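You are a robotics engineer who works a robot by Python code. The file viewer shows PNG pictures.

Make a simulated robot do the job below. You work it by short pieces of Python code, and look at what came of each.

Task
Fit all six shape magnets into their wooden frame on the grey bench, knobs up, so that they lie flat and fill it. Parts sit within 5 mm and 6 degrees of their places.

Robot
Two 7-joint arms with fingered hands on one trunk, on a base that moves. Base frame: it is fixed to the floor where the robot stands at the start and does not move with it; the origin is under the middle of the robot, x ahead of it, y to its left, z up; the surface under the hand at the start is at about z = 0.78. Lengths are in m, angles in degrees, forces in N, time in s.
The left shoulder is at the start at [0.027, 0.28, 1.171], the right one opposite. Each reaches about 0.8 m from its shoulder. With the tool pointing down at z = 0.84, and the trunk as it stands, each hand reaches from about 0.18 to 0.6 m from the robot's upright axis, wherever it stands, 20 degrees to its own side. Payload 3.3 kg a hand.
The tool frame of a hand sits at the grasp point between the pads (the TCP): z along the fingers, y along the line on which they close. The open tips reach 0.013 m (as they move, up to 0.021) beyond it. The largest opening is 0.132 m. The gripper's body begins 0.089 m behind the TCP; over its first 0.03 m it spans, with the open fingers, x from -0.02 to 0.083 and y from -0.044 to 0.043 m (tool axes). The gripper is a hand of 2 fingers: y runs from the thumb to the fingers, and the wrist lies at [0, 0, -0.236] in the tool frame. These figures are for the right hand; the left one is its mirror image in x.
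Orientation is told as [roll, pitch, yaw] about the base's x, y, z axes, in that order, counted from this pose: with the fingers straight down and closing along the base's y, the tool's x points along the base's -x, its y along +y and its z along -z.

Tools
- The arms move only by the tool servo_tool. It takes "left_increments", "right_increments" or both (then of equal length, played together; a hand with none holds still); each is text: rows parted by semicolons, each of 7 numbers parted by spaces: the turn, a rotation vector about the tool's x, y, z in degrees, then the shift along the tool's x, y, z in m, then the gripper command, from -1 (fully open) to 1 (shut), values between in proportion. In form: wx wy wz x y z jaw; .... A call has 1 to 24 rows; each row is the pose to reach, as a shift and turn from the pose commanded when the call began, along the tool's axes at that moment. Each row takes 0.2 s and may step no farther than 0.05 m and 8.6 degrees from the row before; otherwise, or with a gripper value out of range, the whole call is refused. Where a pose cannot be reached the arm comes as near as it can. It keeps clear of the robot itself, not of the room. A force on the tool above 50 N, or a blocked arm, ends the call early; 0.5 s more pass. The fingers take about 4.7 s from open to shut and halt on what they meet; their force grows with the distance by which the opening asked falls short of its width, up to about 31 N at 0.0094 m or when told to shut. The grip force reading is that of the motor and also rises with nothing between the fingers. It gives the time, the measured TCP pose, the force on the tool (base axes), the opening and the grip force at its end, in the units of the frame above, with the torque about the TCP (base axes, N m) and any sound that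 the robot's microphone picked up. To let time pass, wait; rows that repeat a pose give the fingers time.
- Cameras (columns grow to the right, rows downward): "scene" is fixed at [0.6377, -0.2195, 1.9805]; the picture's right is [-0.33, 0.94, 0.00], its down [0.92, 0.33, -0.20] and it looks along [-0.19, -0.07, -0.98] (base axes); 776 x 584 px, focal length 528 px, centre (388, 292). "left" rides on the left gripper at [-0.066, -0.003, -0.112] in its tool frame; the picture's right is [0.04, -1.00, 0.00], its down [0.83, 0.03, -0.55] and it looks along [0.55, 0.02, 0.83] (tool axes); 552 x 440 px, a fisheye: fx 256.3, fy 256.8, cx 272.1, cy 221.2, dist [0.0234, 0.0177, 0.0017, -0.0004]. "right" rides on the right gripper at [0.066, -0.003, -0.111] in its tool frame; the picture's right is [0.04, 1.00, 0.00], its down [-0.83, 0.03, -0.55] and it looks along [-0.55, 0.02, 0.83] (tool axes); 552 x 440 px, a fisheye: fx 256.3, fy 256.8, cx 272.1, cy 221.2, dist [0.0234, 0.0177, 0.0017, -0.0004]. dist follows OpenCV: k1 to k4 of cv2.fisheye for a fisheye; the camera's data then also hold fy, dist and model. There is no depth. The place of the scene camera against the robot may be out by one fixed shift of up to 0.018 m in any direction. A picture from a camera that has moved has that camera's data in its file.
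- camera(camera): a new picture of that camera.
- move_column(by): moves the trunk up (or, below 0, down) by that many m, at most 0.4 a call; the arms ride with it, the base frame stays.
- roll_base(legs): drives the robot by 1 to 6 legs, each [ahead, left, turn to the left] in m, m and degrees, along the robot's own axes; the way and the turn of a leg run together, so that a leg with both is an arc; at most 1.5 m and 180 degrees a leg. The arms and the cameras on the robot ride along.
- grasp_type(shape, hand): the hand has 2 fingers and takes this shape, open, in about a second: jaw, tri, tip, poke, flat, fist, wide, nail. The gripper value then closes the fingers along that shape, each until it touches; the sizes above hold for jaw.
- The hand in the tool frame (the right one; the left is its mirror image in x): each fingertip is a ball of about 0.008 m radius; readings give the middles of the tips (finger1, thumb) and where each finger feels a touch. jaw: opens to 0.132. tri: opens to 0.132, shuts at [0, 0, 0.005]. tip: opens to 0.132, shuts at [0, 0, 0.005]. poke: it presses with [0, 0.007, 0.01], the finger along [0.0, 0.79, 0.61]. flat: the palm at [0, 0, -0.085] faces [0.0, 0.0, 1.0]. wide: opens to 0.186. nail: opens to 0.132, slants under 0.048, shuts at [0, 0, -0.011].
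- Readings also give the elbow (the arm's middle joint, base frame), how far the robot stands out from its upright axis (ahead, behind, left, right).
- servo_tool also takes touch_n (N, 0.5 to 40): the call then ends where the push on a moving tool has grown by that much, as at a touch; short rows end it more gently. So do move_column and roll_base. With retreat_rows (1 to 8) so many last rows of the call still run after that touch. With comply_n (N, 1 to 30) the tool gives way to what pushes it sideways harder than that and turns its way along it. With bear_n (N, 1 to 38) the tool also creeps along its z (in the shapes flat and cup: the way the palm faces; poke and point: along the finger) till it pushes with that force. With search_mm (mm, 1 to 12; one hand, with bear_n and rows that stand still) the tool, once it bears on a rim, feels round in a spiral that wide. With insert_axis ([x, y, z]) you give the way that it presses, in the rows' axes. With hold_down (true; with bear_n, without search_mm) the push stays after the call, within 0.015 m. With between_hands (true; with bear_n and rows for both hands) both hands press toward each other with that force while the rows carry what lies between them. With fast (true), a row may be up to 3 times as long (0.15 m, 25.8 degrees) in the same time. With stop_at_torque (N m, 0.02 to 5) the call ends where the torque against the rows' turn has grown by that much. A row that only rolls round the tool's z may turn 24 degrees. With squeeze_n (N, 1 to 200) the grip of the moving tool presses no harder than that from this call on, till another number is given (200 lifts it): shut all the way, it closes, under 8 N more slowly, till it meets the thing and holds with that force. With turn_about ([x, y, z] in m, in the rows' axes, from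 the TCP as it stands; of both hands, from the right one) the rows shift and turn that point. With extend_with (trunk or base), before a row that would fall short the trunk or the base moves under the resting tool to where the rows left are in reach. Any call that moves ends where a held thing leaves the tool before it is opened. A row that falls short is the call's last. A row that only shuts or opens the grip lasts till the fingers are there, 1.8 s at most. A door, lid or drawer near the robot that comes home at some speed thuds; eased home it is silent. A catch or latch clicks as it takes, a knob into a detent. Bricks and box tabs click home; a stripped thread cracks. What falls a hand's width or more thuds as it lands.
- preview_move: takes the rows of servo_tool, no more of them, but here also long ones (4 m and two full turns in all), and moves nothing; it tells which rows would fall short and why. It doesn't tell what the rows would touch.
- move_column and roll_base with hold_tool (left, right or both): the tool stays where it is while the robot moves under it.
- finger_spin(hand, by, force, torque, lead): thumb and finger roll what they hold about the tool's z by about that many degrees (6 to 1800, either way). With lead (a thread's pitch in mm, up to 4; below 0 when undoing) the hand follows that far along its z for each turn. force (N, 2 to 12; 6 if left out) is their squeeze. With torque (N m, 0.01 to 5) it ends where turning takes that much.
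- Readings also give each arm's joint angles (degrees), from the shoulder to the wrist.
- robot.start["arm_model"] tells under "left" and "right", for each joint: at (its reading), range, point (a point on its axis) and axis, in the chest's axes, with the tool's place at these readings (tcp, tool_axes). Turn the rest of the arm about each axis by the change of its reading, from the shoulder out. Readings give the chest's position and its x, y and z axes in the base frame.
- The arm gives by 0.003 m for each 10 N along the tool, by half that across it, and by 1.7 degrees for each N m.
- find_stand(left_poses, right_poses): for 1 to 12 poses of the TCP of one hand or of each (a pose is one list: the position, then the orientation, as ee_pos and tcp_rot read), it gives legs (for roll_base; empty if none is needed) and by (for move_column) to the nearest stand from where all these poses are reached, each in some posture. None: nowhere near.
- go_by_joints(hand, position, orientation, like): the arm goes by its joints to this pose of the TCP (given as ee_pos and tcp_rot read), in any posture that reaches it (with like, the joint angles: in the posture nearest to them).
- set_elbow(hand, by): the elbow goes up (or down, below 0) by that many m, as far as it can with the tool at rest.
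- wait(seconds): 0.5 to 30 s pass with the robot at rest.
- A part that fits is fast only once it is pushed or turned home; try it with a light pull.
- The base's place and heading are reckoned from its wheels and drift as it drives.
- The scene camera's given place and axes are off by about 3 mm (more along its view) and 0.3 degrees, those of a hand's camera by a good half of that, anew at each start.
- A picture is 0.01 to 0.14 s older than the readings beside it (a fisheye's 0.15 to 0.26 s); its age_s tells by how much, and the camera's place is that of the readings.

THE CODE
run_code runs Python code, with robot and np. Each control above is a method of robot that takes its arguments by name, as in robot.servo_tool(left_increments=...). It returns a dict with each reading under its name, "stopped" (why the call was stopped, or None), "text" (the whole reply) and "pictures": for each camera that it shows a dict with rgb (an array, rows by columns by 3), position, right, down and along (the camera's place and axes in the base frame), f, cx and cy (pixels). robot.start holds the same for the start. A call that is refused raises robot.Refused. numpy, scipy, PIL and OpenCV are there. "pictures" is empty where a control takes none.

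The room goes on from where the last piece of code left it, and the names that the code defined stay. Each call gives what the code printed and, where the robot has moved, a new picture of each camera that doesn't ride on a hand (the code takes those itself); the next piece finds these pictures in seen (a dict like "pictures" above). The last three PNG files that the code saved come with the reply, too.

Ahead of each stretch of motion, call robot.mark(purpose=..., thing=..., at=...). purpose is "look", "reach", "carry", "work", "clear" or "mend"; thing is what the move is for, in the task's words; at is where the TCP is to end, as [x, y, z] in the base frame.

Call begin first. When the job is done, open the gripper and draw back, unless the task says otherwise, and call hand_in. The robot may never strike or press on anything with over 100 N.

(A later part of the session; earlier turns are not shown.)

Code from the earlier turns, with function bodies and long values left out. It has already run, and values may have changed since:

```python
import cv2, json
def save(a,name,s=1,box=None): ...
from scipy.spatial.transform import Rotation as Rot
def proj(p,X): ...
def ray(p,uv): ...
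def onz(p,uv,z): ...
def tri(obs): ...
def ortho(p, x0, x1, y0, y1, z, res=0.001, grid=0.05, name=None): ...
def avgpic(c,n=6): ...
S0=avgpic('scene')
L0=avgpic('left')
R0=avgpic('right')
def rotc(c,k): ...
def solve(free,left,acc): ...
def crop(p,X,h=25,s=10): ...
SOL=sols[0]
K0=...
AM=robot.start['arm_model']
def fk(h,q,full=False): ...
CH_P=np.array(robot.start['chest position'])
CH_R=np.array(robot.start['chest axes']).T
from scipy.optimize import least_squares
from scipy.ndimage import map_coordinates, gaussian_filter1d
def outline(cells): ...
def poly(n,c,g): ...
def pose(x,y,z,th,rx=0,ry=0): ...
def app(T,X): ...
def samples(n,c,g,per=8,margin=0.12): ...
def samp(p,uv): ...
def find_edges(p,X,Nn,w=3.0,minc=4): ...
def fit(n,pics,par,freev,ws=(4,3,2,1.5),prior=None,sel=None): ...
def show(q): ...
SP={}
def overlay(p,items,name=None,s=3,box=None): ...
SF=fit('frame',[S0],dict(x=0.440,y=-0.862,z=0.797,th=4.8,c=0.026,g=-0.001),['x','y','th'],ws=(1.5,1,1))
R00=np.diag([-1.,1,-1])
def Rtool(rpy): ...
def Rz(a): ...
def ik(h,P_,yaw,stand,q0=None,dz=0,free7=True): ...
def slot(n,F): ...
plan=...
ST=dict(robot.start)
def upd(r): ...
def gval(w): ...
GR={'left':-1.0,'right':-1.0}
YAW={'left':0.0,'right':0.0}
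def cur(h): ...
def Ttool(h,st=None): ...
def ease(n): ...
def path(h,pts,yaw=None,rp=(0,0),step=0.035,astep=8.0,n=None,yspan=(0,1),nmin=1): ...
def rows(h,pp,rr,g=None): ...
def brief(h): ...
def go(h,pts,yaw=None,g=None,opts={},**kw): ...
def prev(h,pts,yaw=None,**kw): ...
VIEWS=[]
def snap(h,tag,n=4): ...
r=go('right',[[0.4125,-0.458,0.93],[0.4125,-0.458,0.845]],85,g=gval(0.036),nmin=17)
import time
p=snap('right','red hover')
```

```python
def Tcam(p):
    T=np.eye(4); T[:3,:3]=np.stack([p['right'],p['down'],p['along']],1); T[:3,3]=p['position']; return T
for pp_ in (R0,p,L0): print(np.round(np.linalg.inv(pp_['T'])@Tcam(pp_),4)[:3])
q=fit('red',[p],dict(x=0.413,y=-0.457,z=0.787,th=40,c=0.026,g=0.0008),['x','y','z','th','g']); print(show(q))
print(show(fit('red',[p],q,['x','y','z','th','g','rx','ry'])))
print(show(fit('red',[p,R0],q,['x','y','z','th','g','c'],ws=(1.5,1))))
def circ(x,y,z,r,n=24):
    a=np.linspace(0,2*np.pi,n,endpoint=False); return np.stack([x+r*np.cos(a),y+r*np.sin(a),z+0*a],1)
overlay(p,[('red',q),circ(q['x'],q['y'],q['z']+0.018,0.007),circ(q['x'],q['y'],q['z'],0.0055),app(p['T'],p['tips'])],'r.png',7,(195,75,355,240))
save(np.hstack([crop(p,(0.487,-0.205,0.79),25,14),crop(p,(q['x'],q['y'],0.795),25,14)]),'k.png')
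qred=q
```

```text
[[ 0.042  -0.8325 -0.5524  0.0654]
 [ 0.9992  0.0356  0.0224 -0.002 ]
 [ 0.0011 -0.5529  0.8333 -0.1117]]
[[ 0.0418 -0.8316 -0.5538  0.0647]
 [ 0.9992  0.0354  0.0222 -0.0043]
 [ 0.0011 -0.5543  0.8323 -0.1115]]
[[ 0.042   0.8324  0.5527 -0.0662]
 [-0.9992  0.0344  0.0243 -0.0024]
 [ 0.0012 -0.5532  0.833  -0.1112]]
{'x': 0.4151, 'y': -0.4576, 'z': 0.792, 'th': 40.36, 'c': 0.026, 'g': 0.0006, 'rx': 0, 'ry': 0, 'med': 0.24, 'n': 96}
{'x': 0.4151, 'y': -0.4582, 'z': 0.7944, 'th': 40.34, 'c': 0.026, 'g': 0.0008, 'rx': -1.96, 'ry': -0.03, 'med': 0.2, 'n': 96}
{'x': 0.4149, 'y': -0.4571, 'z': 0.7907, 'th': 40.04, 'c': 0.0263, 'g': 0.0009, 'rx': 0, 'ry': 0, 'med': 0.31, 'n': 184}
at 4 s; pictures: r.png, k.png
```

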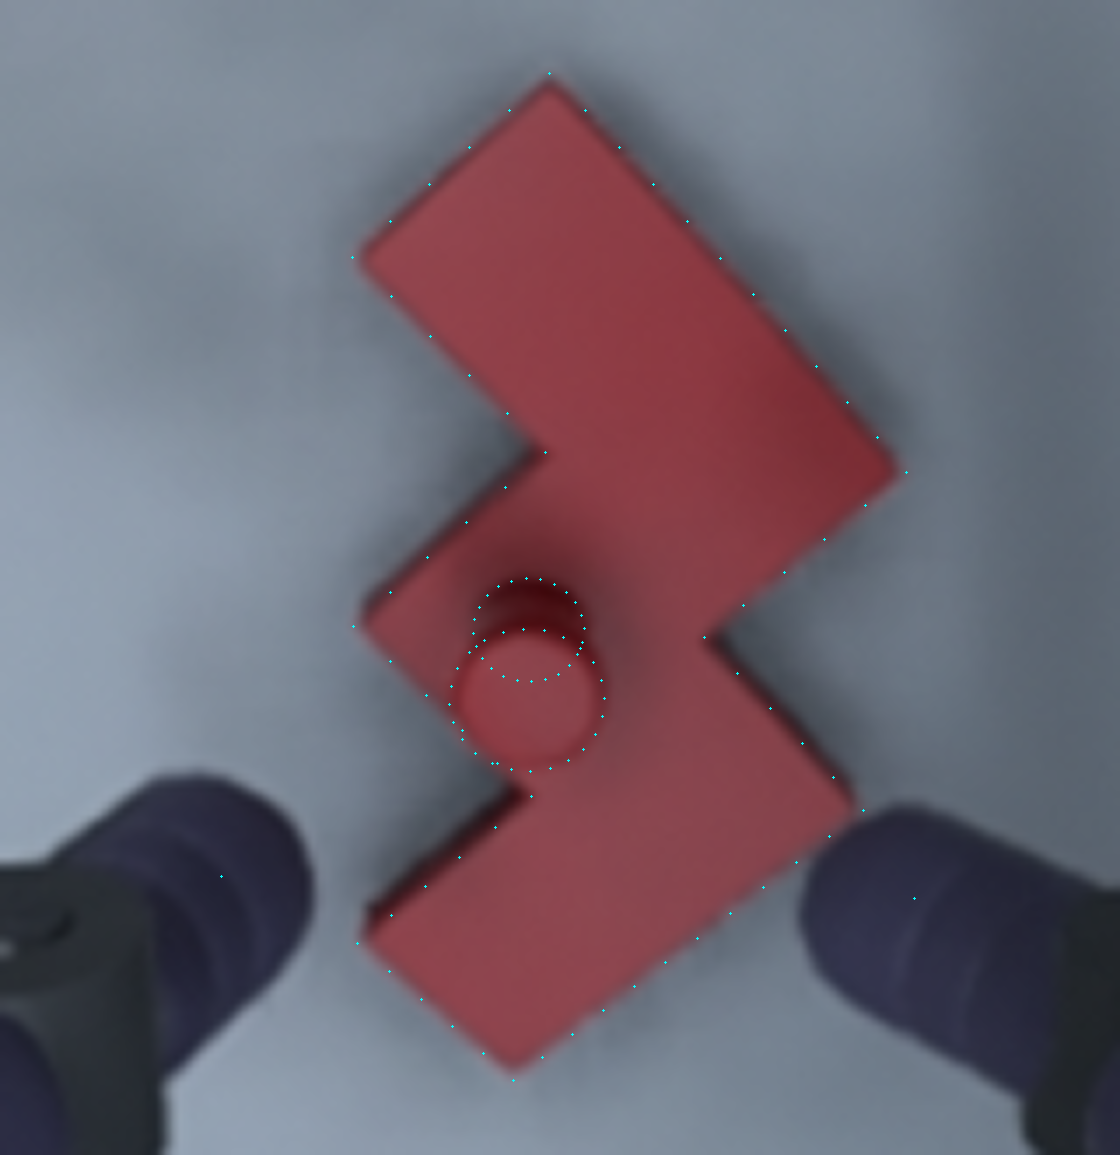

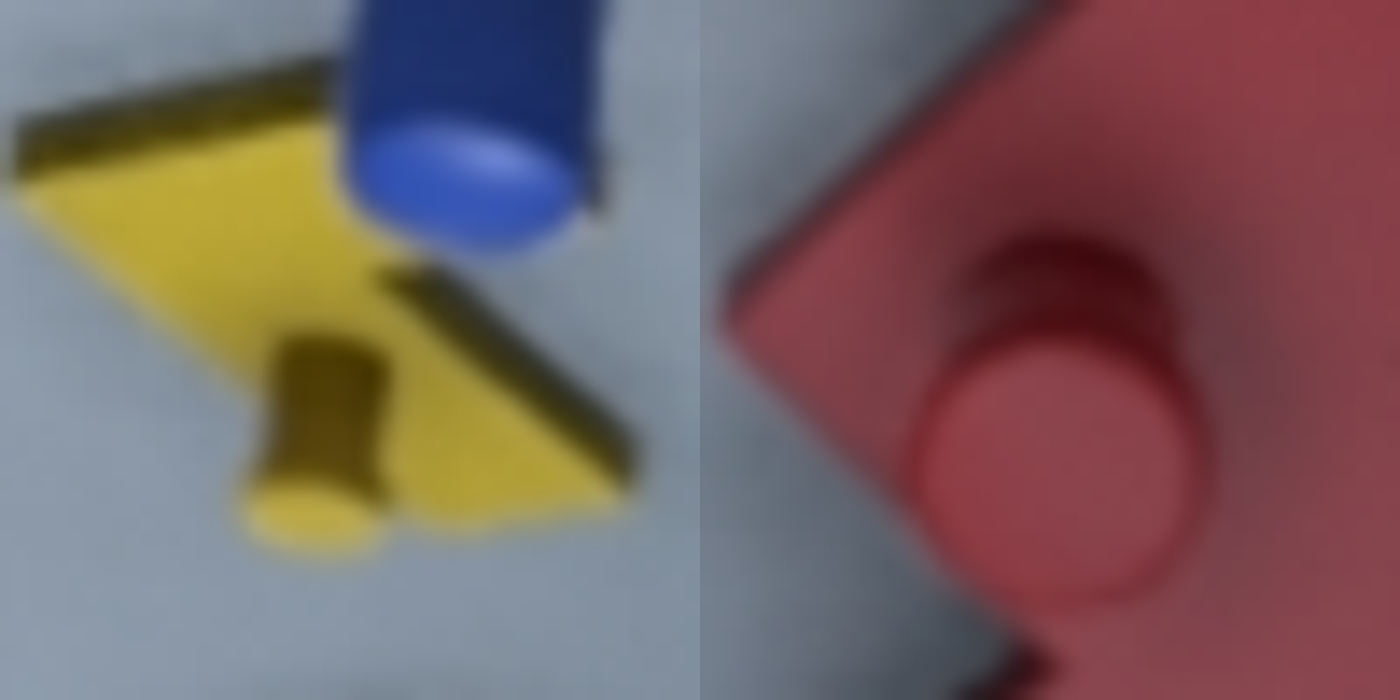

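```python
from scipy.special import ndtr
rr_=robot.camera(camera='right'); print([k for k in rr_], rr_['pictures']['right']['position'])
THK={'piece':0.006,'frame':0.006}
def find_edges(p,X,Nn,w=3.0,thk=0.006,minc=14,sig=0.85):
    uv=proj(p,X); Tn=np.cross([0,0,1.],Nn)
    t=proj(p,X+Tn*1e-3)-uv; t/=np.linalg.norm(t,axis=1,keepdims=True); n=np.stack([t[:,1],-t[:,0]],1)
    n*=np.sign(((proj(p,X+Nn*1e-3)-uv)*n).sum(1))[:,None]
    ws=np.maximum(0,((proj(p,X-[0,0,thk])-uv)*n).sum(1))
    H,W=p['rgb'].shape[:2]
    ok=(uv[:,0]>6)&(uv[:,0]<W-7)&(uv[:,1]>6)&(uv[:,1]<H-7)
    if p.get('mask') is not None:
        ok&=~p['mask'][np.clip(uv[:,1].round().astype(int),0,H-1),np.clip(uv[:,0].round().astype(int),0,W-1)]
    if p.get('model')!='fisheye': sig=0.5
    s=np.arange(-w-2.5,w+5.01,0.5); prof=samp(p,uv[:,None]+n[:,None]*s[None,:,None]); off=np.zeros(len(X)); cand=np.arange(-w,w+.01,0.1)
    for i in np.where(ok)[0]:
        m=s<=w+2.0+(min(ws[i],3) if ws[i]<4 else 0); ss=s[m][None,:]-cand[:,None]; y=prof[i][m]
        a=ndtr(ss/sig); b=ndtr((ss-ws[i])/sig)
        M=np.stack([1-a,a-b,b,b*np.maximum(ss-ws[i],0)/3],-1)
        M=np.concatenate([M,np.broadcast_to([[-0.3*0.7,0.7,0,0],[0,0,0,0.6]],(len(cand),2,4))],1); y=np.vstack([y,[[6,6,6],[0,0,0]]])
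        co=np.linalg.solve(M.transpose(0,2,1)@M+1e-6*np.eye(4),M.transpose(0,2,1)@y); e=((M@co-y)**2).sum((1,2)); k=e.argmin()
        off[i]=cand[k]; con=np.linalg.norm(co[k,0]-co[k,1 if ws[i]>1.5 else 2])
        ok[i]=(0<k<len(cand)-1) and con>minc and np.sqrt(e[k]/len(y))<0.2*con
    return uv+n*off[:,None],n,ok
def fit(n,pics,par,freev,ws=(4,2,1.5),prior=None,sel=None):
    par=dict(par); par.setdefault('rx',0); par.setdefault('ry',0)
    sc={'x':1e-3,'y':1e-3,'z':1e-3,'c':1e-3,'g':1e-3,'th':1,'rx':1,'ry':1}; sg=-1 if n=='frame' else 1
    Xc,N0,I=samples(n,1,0); Xg=samples(n,0,1)[0]
    def model(q):
        T=pose(q['x'],q['y'],q['z'],q['th'],q['rx'],q['ry']); return app(T,Xc*q['c']+Xg*q['g']),sg*N0@T[:3,:3].T
    for w in ws:
        X,Nn=model(par); obs=[list(find_edges(p,X,Nn,w,THK['frame' if n=='frame' else 'piece'])) for p in pics]
        if sel is not None:
            for p,o in zip(pics,obs): o[2]=o[2]&sel(p,X,Nn,I)
        def res(v):
            q=dict(par); q.update({k:par[k]+a*sc[k] for k,a in zip(freev,v)}); X,_=model(q)
            r=[(((proj(p,X)-e)*nn).sum(1))[ok] for p,(e,nn,ok) in zip(pics,obs)]
            if prior: r.append(np.repeat([(q[k]-m)/s*0.05 for k,(m,s) in prior.items()],100))
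            return np.concatenate(r)
        r=least_squares(res,np.zeros(len(freev)),loss='cauchy',f_scale=max(0.3,w/5))
        par.update({k:float(par[k]+a*sc[k]) for k,a in zip(freev,r.x)})
    m=sum(o[2].sum() for o in obs)
    par['med']=float(np.median(np.abs(r.fun[:m]))); par['n']=int(m)
    global LASTFIT; LASTFIT=(np.concatenate([I[o[2]] for o in obs]),r.fun[:m])
    return par
for t in (0.004,0.005,0.006,0.007,0.008):
    THK['piece']=t; print(t,show(fit('red',[p],qred,['x','y','z','th','g'])))
THK['piece']=0.006
print(show(fit('red',[p],qred,['x','y','z','th','g','rx','ry'])))
print(show(fit('red',[R0],qred,['x','y','z','th','g'])))
print(show(fit('red',[p,R0],qred,['x','y','z','th','g','c'])))
print(show(fit('yellow',[L0,R0],dict(x=0.488,y=-0.2055,z=0.787,th=22,c=0.026,g=0.001),['x','y','z','th','g','c'],ws=(2,1.5))))
# finger silhouettes against the readings
def sph(p,C,r,n=30):
    d=C-p['position']; d/=np.linalg.norm(d); a=np.cross(d,[1,0.3,0.1]); a/=np.linalg.norm(a); b=np.cross(d,a); t=np.linspace(0,2*np.pi,n,endpoint=False)
    return C+r*(np.cos(t)[:,None]*a+np.sin(t)[:,None]*b)
MNT={'right':np.linalg.inv(R0['T'])@Tcam(R0),'left':np.linalg.inv(L0['T'])@Tcam(L0)}
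MNT['right'][:3,3]=[0.066,-0.0028,-0.1114]; MNT['left'][:3,3]=[-0.066,-0.0028,-0.1116]
def Tof(p): return Tcam(p)@np.linalg.inv(MNT[p['h']])
R0['tips']=np.array(robot.start['right_fingertips']);L0['tips']=np.array(robot.start['left_fingertips'])
print(Tof(p).round(4))
save(np.vstack([overlay(a,[sph(a,c,0.008) for c in app(Tof(a),a['tips'])],None,4,(100,165,450,245)) for a in (p,R0,L0)]),'k.png')
```

```text
['stopped', 'text', 'taken', 'pictures'] [ 0.4107 -0.5211  0.96  ]
0.004 {'x': 0.4151, 'y': -0.4569, 'z': 0.7904, 'th': 40.28, 'c': 0.026, 'g': 0.0006, 'rx': 0, 'ry': 0, 'med': 0.09, 'n': 96}
0.005 {'x': 0.4151, 'y': -0.4569, 'z': 0.7904, 'th': 40.27, 'c': 0.026, 'g': 0.0006, 'rx': 0, 'ry': 0, 'med': 0.08, 'n': 96}
0.006 {'x': 0.4151, 'y': -0.4569, 'z': 0.7904, 'th': 40.29, 'c': 0.026, 'g': 0.0006, 'rx': 0, 'ry': 0, 'med': 0.07, 'n': 96}
0.007 {'x': 0.4151, 'y': -0.4569, 'z': 0.7905, 'th': 40.29, 'c': 0.026, 'g': 0.0007, 'rx': 0, 'ry': 0, 'med': 0.08, 'n': 96}
0.008 {'x': 0.4151, 'y': -0.4569, 'z': 0.7907, 'th': 40.29, 'c': 0.026, 'g': 0.0007, 'rx': 0, 'ry': 0, 'med': 0.09, 'n': 96}
{'x': 0.4151, 'y': -0.4568, 'z': 0.7902, 'th': 40.28, 'c': 0.026, 'g': 0.0006, 'rx': 0.2, 'ry': 0.06, 'med': 0.08, 'n': 96}
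{'x': 0.4132, 'y': -0.457, 'z': 0.791, 'th': 40.06, 'c': 0.026, 'g': 0.0008, 'rx': 0, 'ry': 0, 'med': 0.08, 'n': 96}
{'x': 0.4151, 'y': -0.4563, 'z': 0.7889, 'th': 40.27, 'c': 0.0262, 'g': 0.0007, 'rx': 0, 'ry': 0, 'med': 0.13, 'n': 192}
{'x': 0.4874, 'y': -0.2057, 'z': 0.7873, 'th': 22.39, 'c': 0.026, 'g': 0.0008, 'rx': 0, 'ry': 0, 'med': 0.15, 'n': 156}
[[-8.570e-02 -9.963e-01 -3.000e-04  4.135e-01]
 [-9.963e-01  8.560e-02 -3.500e-03 -4.555e-01]
 [ 3.600e-03  0.000e+00 -9.999e-01  8.484e-01]
 [ 0.000e+00  0.000e+00  0.000e+00  1.000e+00]]
at 4 s; pictures: k.png
```

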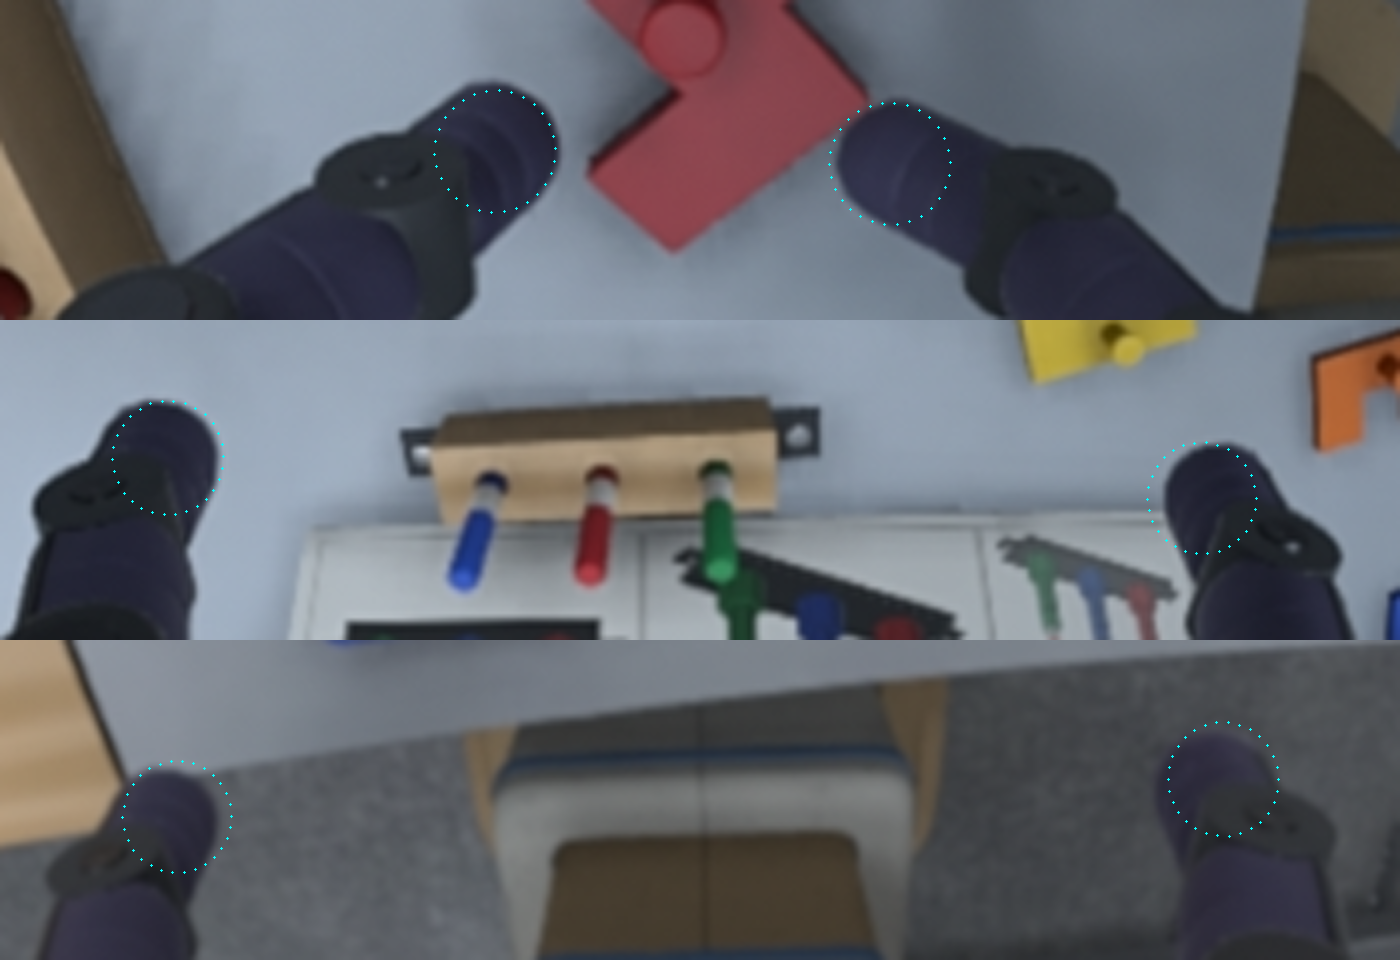

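```python
def tip_edges(p,k,a0,a1):
    C=app(Tof(p),p['tips'][k]); c=proj(p,C); out=[]
    for a in np.radians(np.arange(a0,a1+1,6)):
        d=np.array([np.cos(a),-np.sin(a)]); s=np.arange(8,22,0.25); pr=samp(p,c+s[:,None]*d).mean(1)
        G=gaussian_filter1d(pr,2,order=1); i=G[6:-6].argmax()+6
        if G[i]>0.5: out.append(c+s[i]*d)
    return np.array(out)
def calib(h,pics,rfix=None):
    obs=[]
    for a in pics:
        for k in (0,1):
            leftside=proj(a,app(Tof(a),a['tips'][k]))[0]<272; wide=abs(a['tips'][k][1])>0.05
            a0,a1=((-10,140) if wide else (-35,115)) if leftside else ((40,190) if wide else (75,225))
            e=tip_edges(a,k,a0,a1); d=ray(a,e)@Tof(a)[:3,:3]; t=a['tips'][k].copy(); t[0]=0; obs.append((k,t,d))
    def f(v):
        o=MNT[h][:3,3]+v[:3]*1e-3
        r=[(np.linalg.norm(np.cross(t-o,d),axis=1)*1e3-v[3+k])/np.sqrt(len(d)/3) for k,t,d in obs]
        return np.r_[np.concatenate(r)/0.25,v[:3]/2.0,(v[3:]-(rfix if rfix is not None else [8,8.5]))/(0.05 if rfix is not None else 0.5)]
    r=least_squares(f,[0,0,0,8,8.5],loss='soft_l1'); print(h,r.x.round(2),np.sqrt((r.fun**2).sum())); return r.x
cr=calib('right',[p,R0]); cl=calib('left',[L0],cr[3:])
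DM={'right':cr[:3]*1e-3,'left':cl[:3]*1e-3}
def Ttrue(p):
    M=MNT[p['h']].copy(); M[:3,3]+=DM[p['h']]; return Tcam(p)@np.linalg.inv(M)   # the tool, in this picture's coordinates
qred=fit('red',[p],qred,['x','y','z','th','g']); T=Ttrue(p)
print(show(qred),T[:3,3],np.array([qred['x'],qred['y'],qred['z']])-T[:3,3])
```

```text
right [-2.03 -0.42  3.86  8.02  8.43] 3.5466322355780555
left [-1.05 -1.78  1.21  8.04  8.4 ] 4.288786435516906
{'x': 0.4151, 'y': -0.4569, 'z': 0.7904, 'th': 40.29, 'c': 0.026, 'g': 0.0006, 'rx': 0, 'ry': 0, 'med': 0.07, 'n': 96} [ 0.41294136 -0.45747362  0.85223867] [ 0.00217457  0.00058171 -0.06183187]
at 4 s; pictures: none, as the robot has not moved
```

```python
def rel(h,d,dyaw=0,**kw):
    p0,r0=cur(h); kw.setdefault('rp',None)
    return go(h,[p0+np.array(x) for x in np.atleast_2d(d)],r0[2]+dyaw,**kw)
d=np.array([qred['x'],qred['y'],qred['z']+0.0155])-T[:3,3]
r=rel('right',[[d[0],d[1],d[2]/2],d],g=gval(0.027),step=0.012,opts=dict(touch_n=4))
time.sleep(0.3)
p=snap('right','red low')
def fingermask(p):
    m=np.zeros(p['rgb'].shape[:2],np.uint8); T=Ttrue(p)
    for t in p['tips']:
        c=proj(p,app(T,t)); k=(136,250) if c[0]<272 else (408,256); b=(155,370) if c[0]<272 else (392,372)
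        c=tuple(int(v) for v in c); mid=(int(0.72*c[0]+0.28*k[0]),int(0.72*c[1]+0.28*k[1]))
        cv2.line(m,c,mid,1,44); cv2.line(m,mid,k,1,66); cv2.line(m,k,b,1,90)
    m[368:]=1; yy,xx=np.mgrid[:m.shape[0],:m.shape[1]]; m[np.hypot(xx-272,yy-221)>295]=1
    p['mask']=m>0; return p
fingermask(p)
q=fit('red',[p],qred,['x','y','z','th','g']); T=Ttrue(p)
print(show(q),T[:3,3],np.array([q['x'],q['y'],q['z']])-T[:3,3], app(np.linalg.inv(T),[q['x'],q['y'],q['z']]),p['tips'])
overlay(p,[('red',q),circ(q['x'],q['y'],q['z']+0.018,0.007)],'r.png',4,(130,70,420,300))
```

```text
right t 6.6 stop None pos [0.4133, -0.4567, 0.8025] rot [0.1, 0.3, 85.0] F [-0.6, -0.1, 4.0] M [0.02, 0.09, 0.0] w 0.0273 gf 0.0 q [98.0, -3.2, 116.7, 80.5, 64.5, 10.2, 16.7]
{'x': 0.4149, 'y': -0.4564, 'z': 0.7863, 'th': 40.37, 'c': 0.026, 'g': 0.0007, 'rx': 0, 'ry': 0, 'med': 0.13, 'n': 43} [ 0.4124018  -0.45726293  0.80668282] [ 0.00245169  0.00083505 -0.02034335] [-0.00113777 -0.00242541  0.02033419] [[ 0.0004  0.0223  0.0049]
 [ 0.     -0.022   0.005 ]]
at 7 s; pictures: scene, r.png
```

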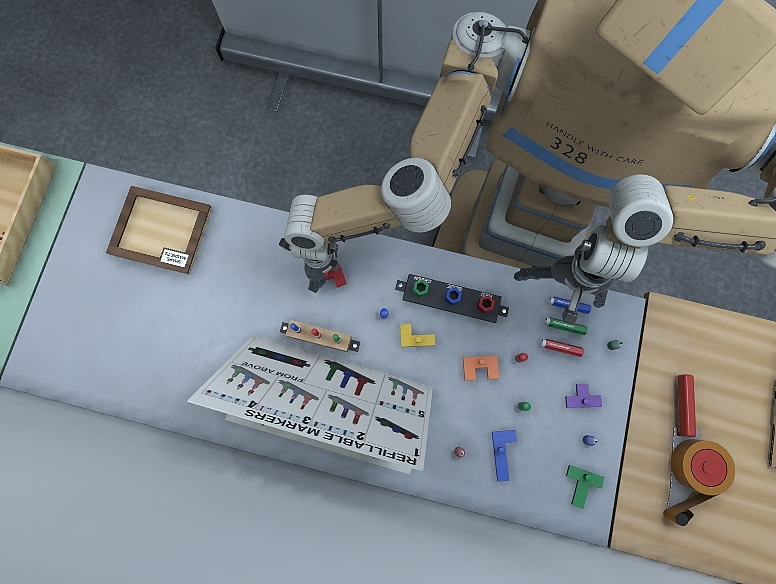

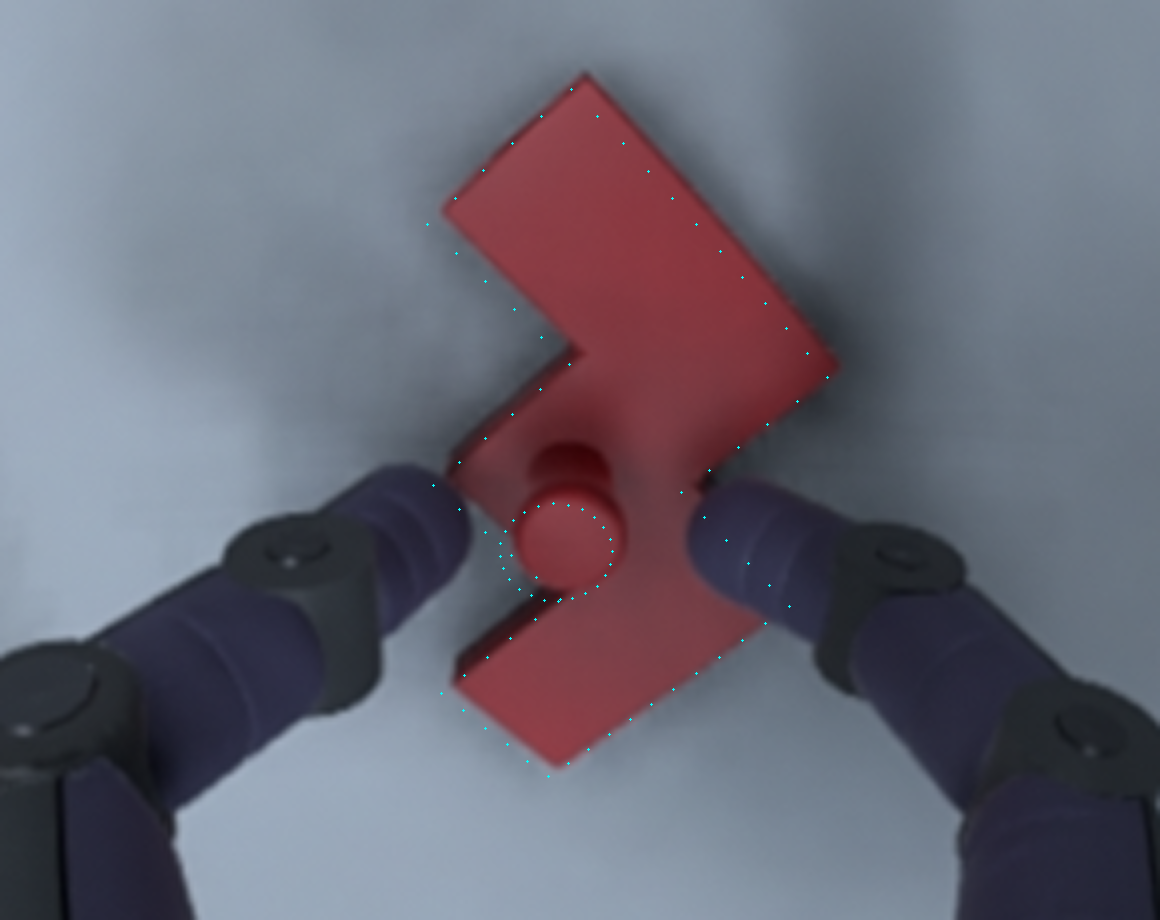

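```python
print(r['text'])
q=fit('red',[p],qred,['x','y','th'],ws=(8,5)); q=fit('red',[p],q,['x','y','z','th','g']); T=Ttrue(p)
print(show(q),T[:3,3],np.array([q['x'],q['y'],q['z']])-T[:3,3], app(np.linalg.inv(T),[q['x'],q['y'],q['z']]),p['tips'])
print(show(fit('red',[p],q,['x','y','z','th','g','rx','ry'])))
calib('right',[VIEWS[0],R0])
overlay(p,[('red',q),circ(q['x'],q['y'],q['z']+0.018,0.007)]+[sph(p,c,0.0082) for c in app(T,p['tips'])],'r.png',4,(130,70,420,300))
```

```text
time: 6.6
left_ee_pos: [0.3465, -0.0017, 1.0397]
left_tcp_rot: [0.1, 0.1, 0.0]
left_wrist_force: [-0.6, 0.7, 0.0]
left_moment: [0.0, -0.02, -0.01]
left_gripper_width: 0.132
left_grip_force: 0.0
left_shape: jaw
left_fingertips: [[0.0, 0.0739, 0.0054], [-0.0002, -0.0749, 0.0051]]
left_joint angles: [128.2, -11.8, -98.0, 76.1, -83.8, 38.1, -92.6]
left_elbow: [0.2523, 0.1909, 1.3316]
right_ee_pos: [0.4133, -0.4567, 0.8025]
right_tcp_rot: [0.1, 0.3, 85.0]
right_wrist_force: [-0.6, -0.1, 4.0]
right_moment: [0.02, 0.09, 0.0]
right_gripper_width: 0.0273
right_grip_force: 0.0
right_shape: jaw
right_fingertips: [[0.0004, 0.0223, 0.0049], [0.0, -0.022, 0.005]]
right_touch: [[-0.0041, 0.0204, 0.0155], -]
right_joint angles: [98.0, -3.2, 116.7, 80.5, 64.5, 10.2, 16.7]
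right_elbow: [0.3169, -0.289, 1.1909]
right joints allow a turn about the tool's z of: [170.0, -200.0]
trunk travel left (down, up): [-0.453, 0.308]
robot x, y, heading: [0.002, -0.0006, -0.0]
stands out: [0.477, 0.28, 0.34, 0.548]
chest position: [0.0117, -0.0017, 1.1709]
chest axes: [[0.9993, 0.0, -0.0364], [0.0, 1.0, 0.0015], [0.0364, -0.0015, 0.9993]]
{'x': 0.4131, 'y': -0.458, 'z': 0.7865, 'th': 40.32, 'c': 0.026, 'g': 0.0007, 'rx': 0, 'ry': 0, 'med': 0.1, 'n': 76} [ 0.4124018  -0.45726293  0.80668282] [ 0.00073569 -0.00072047 -0.02013984] [ 0.00056141 -0.00085007  0.02014289] [[ 0.0004  0.0223  0.0049]
 [ 0.     -0.022   0.005 ]]
{'x': 0.4131, 'y': -0.4579, 'z': 0.7864, 'th': 40.34, 'c': 0.026, 'g': 0.0007, 'rx': 0.06, 'ry': -0.21, 'med': 0.08, 'n': 77}
right [-2.03 -0.42  3.86  8.02  8.43] 3.5466322355780555
at 7 s; pictures: r.png
```

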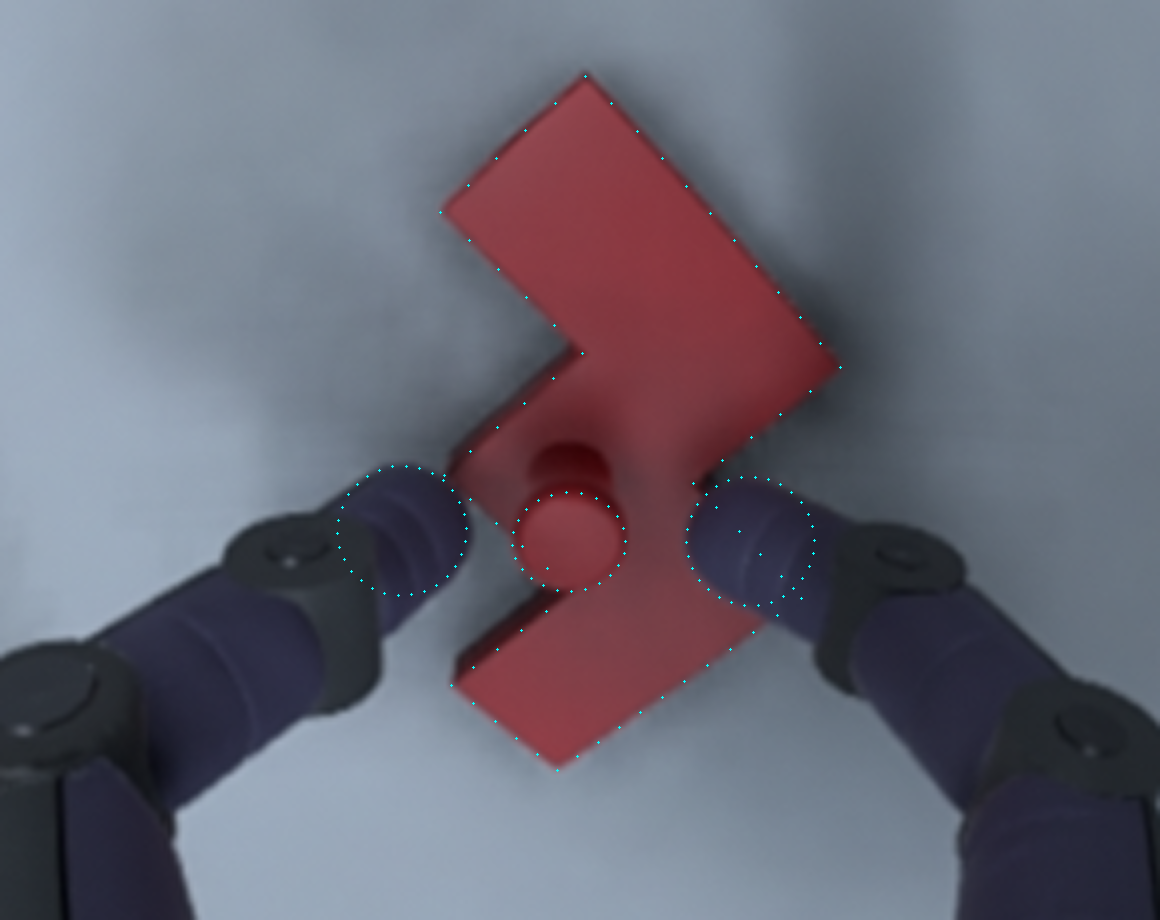

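```python
for i in range(3):
    p2=snap('right','red low2',1); fingermask(p2)
    q2=fit('red',[p2],q,['x','y','z','th','g']); T=Ttrue(p2)
    print(p2['age_s'],p2['position'],show(q2), app(np.linalg.inv(T),[q2['x'],q2['y'],q2['z']]))
    VIEWS.pop()
print(p['sd'],p['position'])
S=avgpic('scene',4); save(S['rgb'],'s.png',8,(260,200,380,310))
```

```text
0.2 [ 0.4104 -0.5208  0.9145] {'x': 0.4131, 'y': -0.458, 'z': 0.7866, 'th': 40.32, 'c': 0.026, 'g': 0.0007, 'rx': 0, 'ry': 0, 'med': 0.09, 'n': 77} [ 0.00056468 -0.00085768  0.02013222]
0.2 [ 0.4104 -0.5208  0.9145] {'x': 0.4131, 'y': -0.458, 'z': 0.7865, 'th': 40.32, 'c': 0.026, 'g': 0.0007, 'rx': 0, 'ry': 0, 'med': 0.1, 'n': 77} [ 0.00053735 -0.00085228  0.02019787]
0.2 [ 0.4104 -0.5208  0.9145] {'x': 0.4131, 'y': -0.458, 'z': 0.7865, 'th': 40.32, 'c': 0.026, 'g': 0.0007, 'rx': 0, 'ry': 0, 'med': 0.09, 'n': 77} [ 0.00054954 -0.00085139  0.02014871]
4.569271808878932 [ 0.4104 -0.5208  0.9145]
at 7 s; pictures: s.png
```

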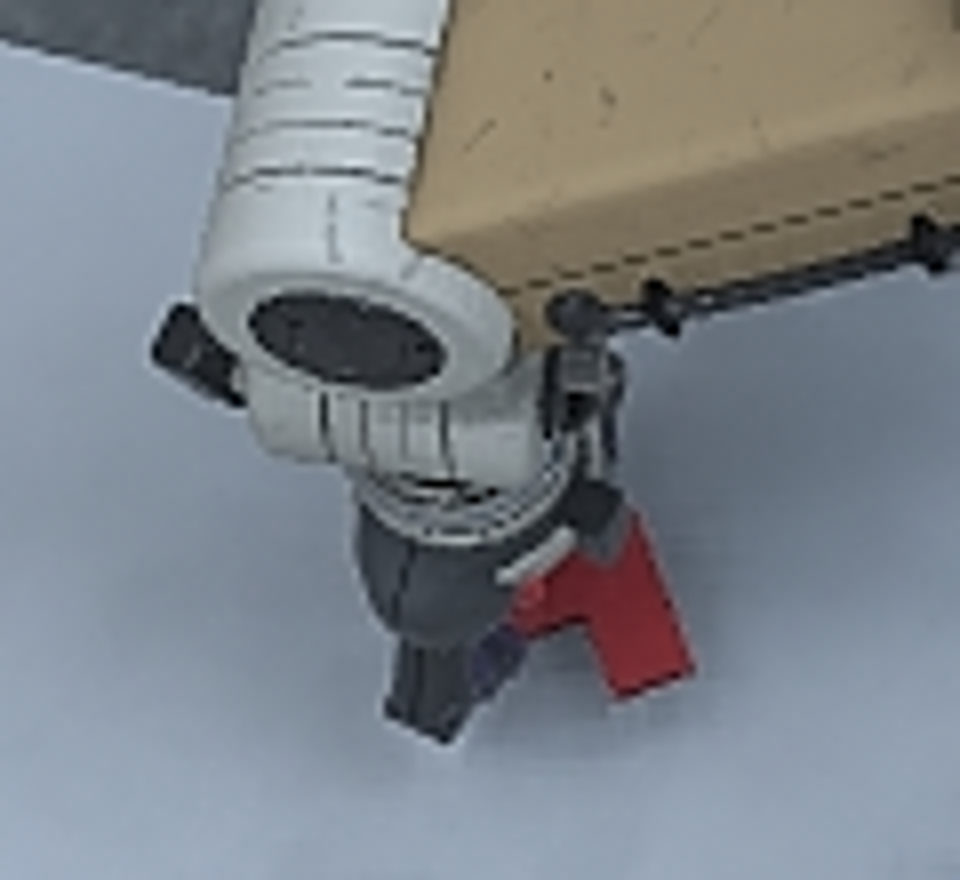

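```python
def raw(h,rws,**o):
    r=upd(robot.servo_tool(**{h+'_increments':'; '.join(' '.join('%.5f'%v for v in x) for x in rws)},**o)); GR[h]=rws[-1][6]; brief(h); print('  tips',ST[h+'_fingertips'],'touch',r.get(h+'_touch'),r.get('sound')); return r
r=raw('right',[[0,0,0,0,-0.0005,-0.0022,GR['right']],[0,0,0,0,-0.0005,-0.0022,1]],squeeze_n=12)
time.sleep(0.3)
p=fingermask(snap('right','red grip'))
def refit(n,p,q,free=['x','y','z','th','g']):
    q=fit(n,[p],q,['x','y','th'],ws=(9,5)); return fit(n,[p],q,free)
q=refit('red',p,q); T=Ttrue(p)
print(show(q),T[:3,3], app(np.linalg.inv(T),[q['x'],q['y'],q['z']]))
print(show(fit('red',[p],q,['x','y','z','th','g','rx','ry'])))
overlay(p,[('red',q),circ(q['x'],q['y'],q['z']+0.018,0.007)]+[sph(p,c,0.0082) for c in app(T,p['tips'])],'r.png',4,(130,70,420,300))
```

```text
right t 8.1 stop None pos [0.4137, -0.4565, 0.8036] rot [0.1, 0.3, 85.0] F [0.3, -0.8, 0.3] M [-0.04, 0.02, -0.02] w 0.0085 gf 11.0 q [98.1, -3.1, 116.7, 80.4, 64.5, 10.3, 16.8]
  tips [[0.0005, 0.011, 0.0046], [-0.0005, -0.0111, 0.0041]] touch [[0.0013, 0.0055, 0.0045], [0.0015, -0.0074, 0.0037]] None
{'x': 0.4122, 'y': -0.4598, 'z': 0.7899, 'th': 39.95, 'c': 0.026, 'g': 0.0009, 'rx': 0, 'ry': 0, 'med': 0.14, 'n': 68} [ 0.4129775  -0.45791364  0.80644631] [0.00188133 0.00053582 0.01654883]
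{'x': 0.4122, 'y': -0.4596, 'z': 0.7897, 'th': 40.01, 'c': 0.026, 'g': 0.0007, 'rx': -0.29, 'ry': -1.34, 'med': 0.07, 'n': 67}
at 8 s; pictures: scene, r.png
```

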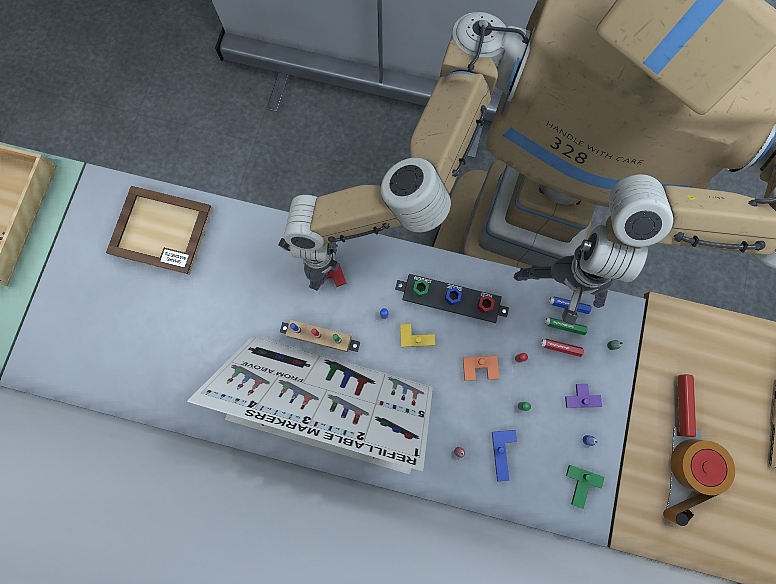

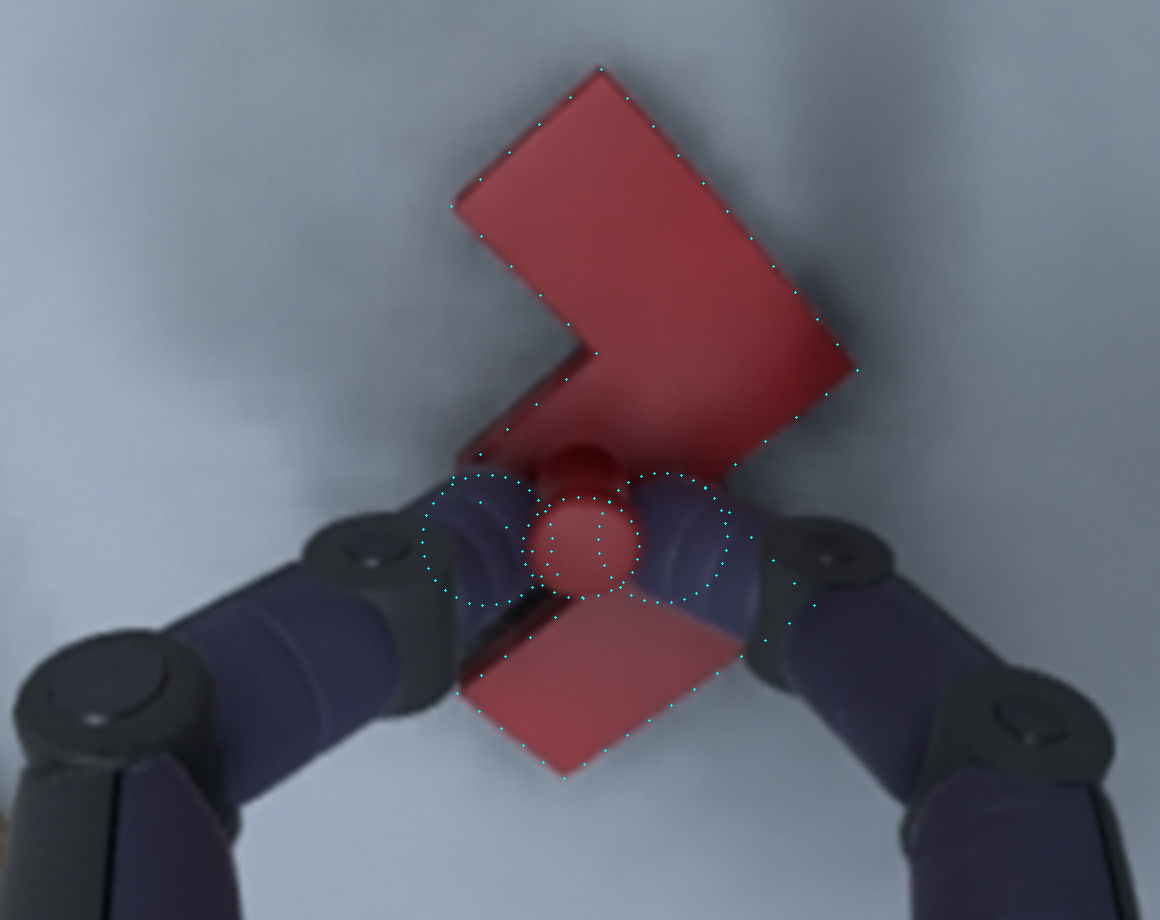

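```python
qred=q
def ease(n):
    v=np.ones(n); 
    for i,a in enumerate([0.35,0.7][:n]): v[i]=min(v[i],a)
    for i,a in enumerate([0.06,0.3,0.65][:n-1]): v[-1-i]=min(v[-1-i],a)
    return np.cumsum(v)/v.sum()
def inhand(n,p,q):
    q=refit(n,p,q,['x','y','z','th','rx','ry']); T=Ttrue(p); M=np.linalg.inv(T)@pose(q['x'],q['y'],q['z'],q['th'],q['rx'],q['ry'])
    print(n,show(q),'knob base in tool mm',(M[:3,3]*1e3).round(2),'neck',(app(M,[0,0,0.011])*1e3).round(2)); return q,M
def frompose(T,c=0.026,g=0.0007):
    nz=T[:3,2]; ax=np.cross([0,0,1],nz); s=np.linalg.norm(ax); rv=ax/max(s,1e-9)*np.arcsin(s); Rr=Rot.from_rotvec(rv).as_matrix().T@T[:3,:3]
    return dict(x=T[0,3],y=T[1,3],z=T[2,3],th=np.degrees(np.arctan2(Rr[1,0],Rr[0,0])),rx=np.degrees(rv[0]),ry=np.degrees(rv[1]),c=c,g=g)
qred['g']=0.0007
qred,Mred=inhand('red',p,qred)
robot.mark(purpose='reach',thing='purple shape magnet',at=[0.493,0.183,0.803])
r=go('left',[[0.485,0.17,0.93],[0.493,0.183,0.835]],111,g=gval(0.030),nmin=20)
p=fingermask(snap('left','purple hover'))
qp,_=inhand('purple',p,dict(x=0.493,y=0.183,z=0.788,th=21,c=0.026,g=0.0007))
qp['rx']=qp['ry']=0; qp=fit('purple',[p],qp,['x','y','z','th']); print(show(qp))
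cl=calib('left',[L0,p],cr[3:])
overlay(p,[('purple',qp),circ(qp['x'],qp['y'],qp['z']+0.018,0.007)]+[sph(p,c,0.0082) for c in app(Ttrue(p),p['tips'])],'l.png',4,(130,70,420,300))
p2=fingermask(snap('right','red grip2')); qred,Mred=inhand('red',p2,qred); brief('right'); print(r.get('right_touch'))
```

```text
red {'x': 0.4122, 'y': -0.4595, 'z': 0.7894, 'th': 40.01, 'c': 0.026, 'g': 0.0007, 'rx': -0.13, 'ry': -1.35, 'med': 0.09, 'n': 68} knob base in tool mm [ 1.6   0.65 17.02] neck [1.65 0.93 6.02]
left t 13.2 stop None pos [0.4911, 0.1849, 0.836] rot [0.1, 0.3, 110.7] F [-0.7, -0.4, 0.4] M [-0.04, -0.02, 0.0] w 0.0296 gf 0.2 q [99.8, 7.6, -118.5, 60.3, -69.1, 20.2, -14.7]
purple {'x': 0.4913, 'y': 0.1788, 'z': 0.7859, 'th': 20.86, 'c': 0.026, 'g': 0.0007, 'rx': -2.09, 'ry': 0.57, 'med': 0.15, 'n': 70} knob base in tool mm [ 2.99  1.   51.02] neck [ 2.7   0.77 40.03]
{'x': 0.4912, 'y': 0.1793, 'z': 0.7876, 'th': 20.77, 'c': 0.026, 'g': 0.0007, 'rx': 0, 'ry': 0, 'med': 0.21, 'n': 71}
left [-0.72 -1.95  1.32  8.01  8.39] 6.003554256546796
red {'x': 0.4121, 'y': -0.4595, 'z': 0.79, 'th': 40.1, 'c': 0.026, 'g': 0.0007, 'rx': -0.18, 'ry': -1.42, 'med': 0.08, 'n': 67} knob base in tool mm [ 1.87  0.69 16.59] neck [1.92 0.98 5.59]
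right t 13.2 stop None pos [0.4137, -0.4563, 0.8037] rot [0.1, 0.3, 85.0] F [0.5, -0.3, 0.1] M [0.0, -0.01, -0.01] w 0.0085 gf 10.7 q [98.2, -3.1, 116.6, 80.6, 64.6, 10.3, 16.6]
[[0.0019, 0.006, 0.0036], [0.002, -0.0066, 0.004]]
at 13 s; pictures: scene, l.png
```

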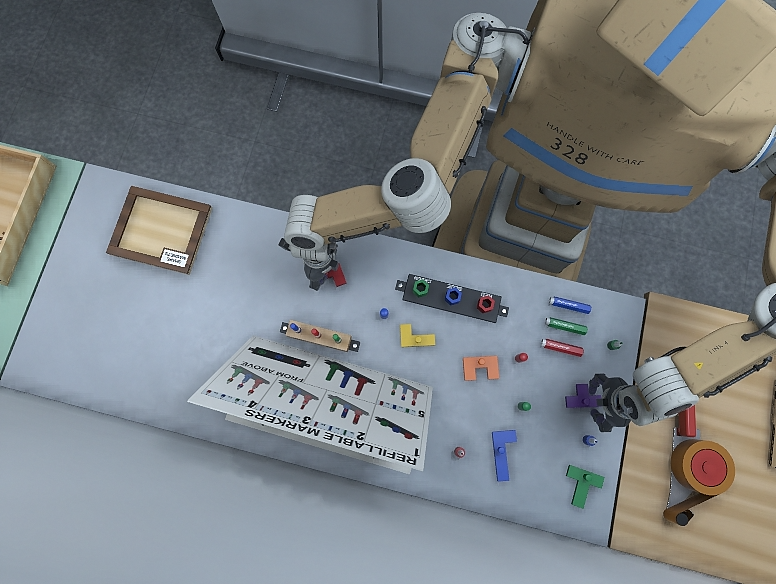

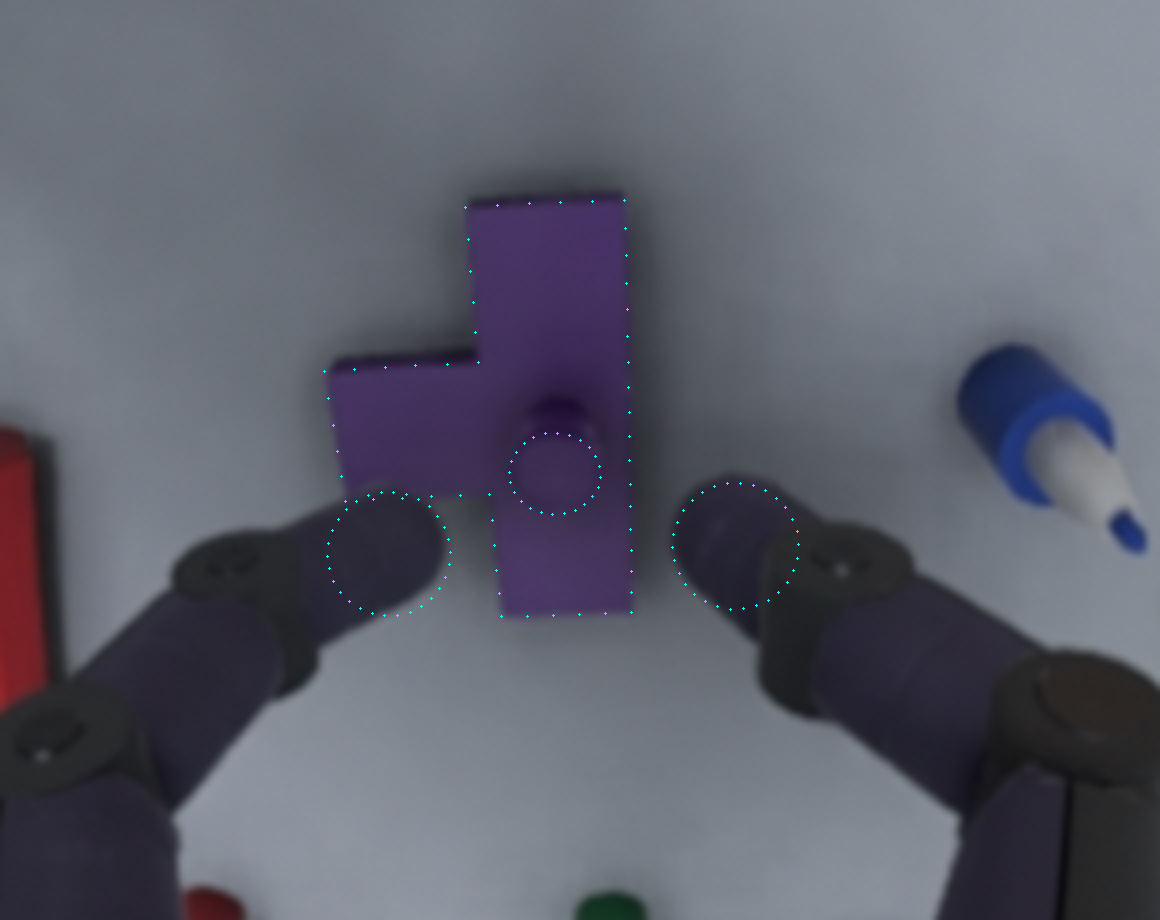

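```python
DM['left']=cl[:3]*1e-3
T=Ttrue(p); Ti=np.linalg.inv(T)
def ontoolx(p,uv,x=0):
    Ti=np.linalg.inv(Ttrue(p)); o=app(Ti,p['position']); d=Ti[:3,:3]@ray(p,np.array(uv,float)); return o+d*(x-o[0])/d[0]
print('knuckle',ontoolx(p,(407,252),-0.01),ontoolx(p,(430,258),-0.01))
nb=onz(p,np.array([130+1012/4,70+398/4]),0.782); print('nib base',nb,app(Ti,nb))
for z in (0.82,0.825,0.83,0.835): print(z,onz(p,np.array([130+1138/4,70+543/4]),z))
qp=fit('purple',[p],qp,['x','y','z','th','g']); print(show(qp), app(Ti,[qp['x'],qp['y'],qp['z']]),T[:3,3])
save(np.clip(p['rgb']*1.5,0,255),'l.png',2)
```

```text
knuckle [-0.01       -0.05010347 -0.04744499] [-0.01       -0.05783786 -0.05157944]
nib base [0.56833269 0.21036102 0.782     ] [ 0.00120064 -0.08240824  0.05489871]
0.82 [0.57966982 0.20572793 0.82      ]
0.825 [0.5754151  0.20735281 0.825     ]
0.83 [0.57116038 0.2089777  0.83      ]
0.835 [0.56690566 0.21060258 0.835     ]
{'x': 0.4911, 'y': 0.1798, 'z': 0.7888, 'th': 20.81, 'c': 0.026, 'g': 0.001, 'rx': 0, 'ry': 0, 'med': 0.15, 'n': 70} [0.00230493 0.0006828  0.04823405] [0.49087047 0.18245935 0.83701277]
at 13 s; pictures: l.png
```

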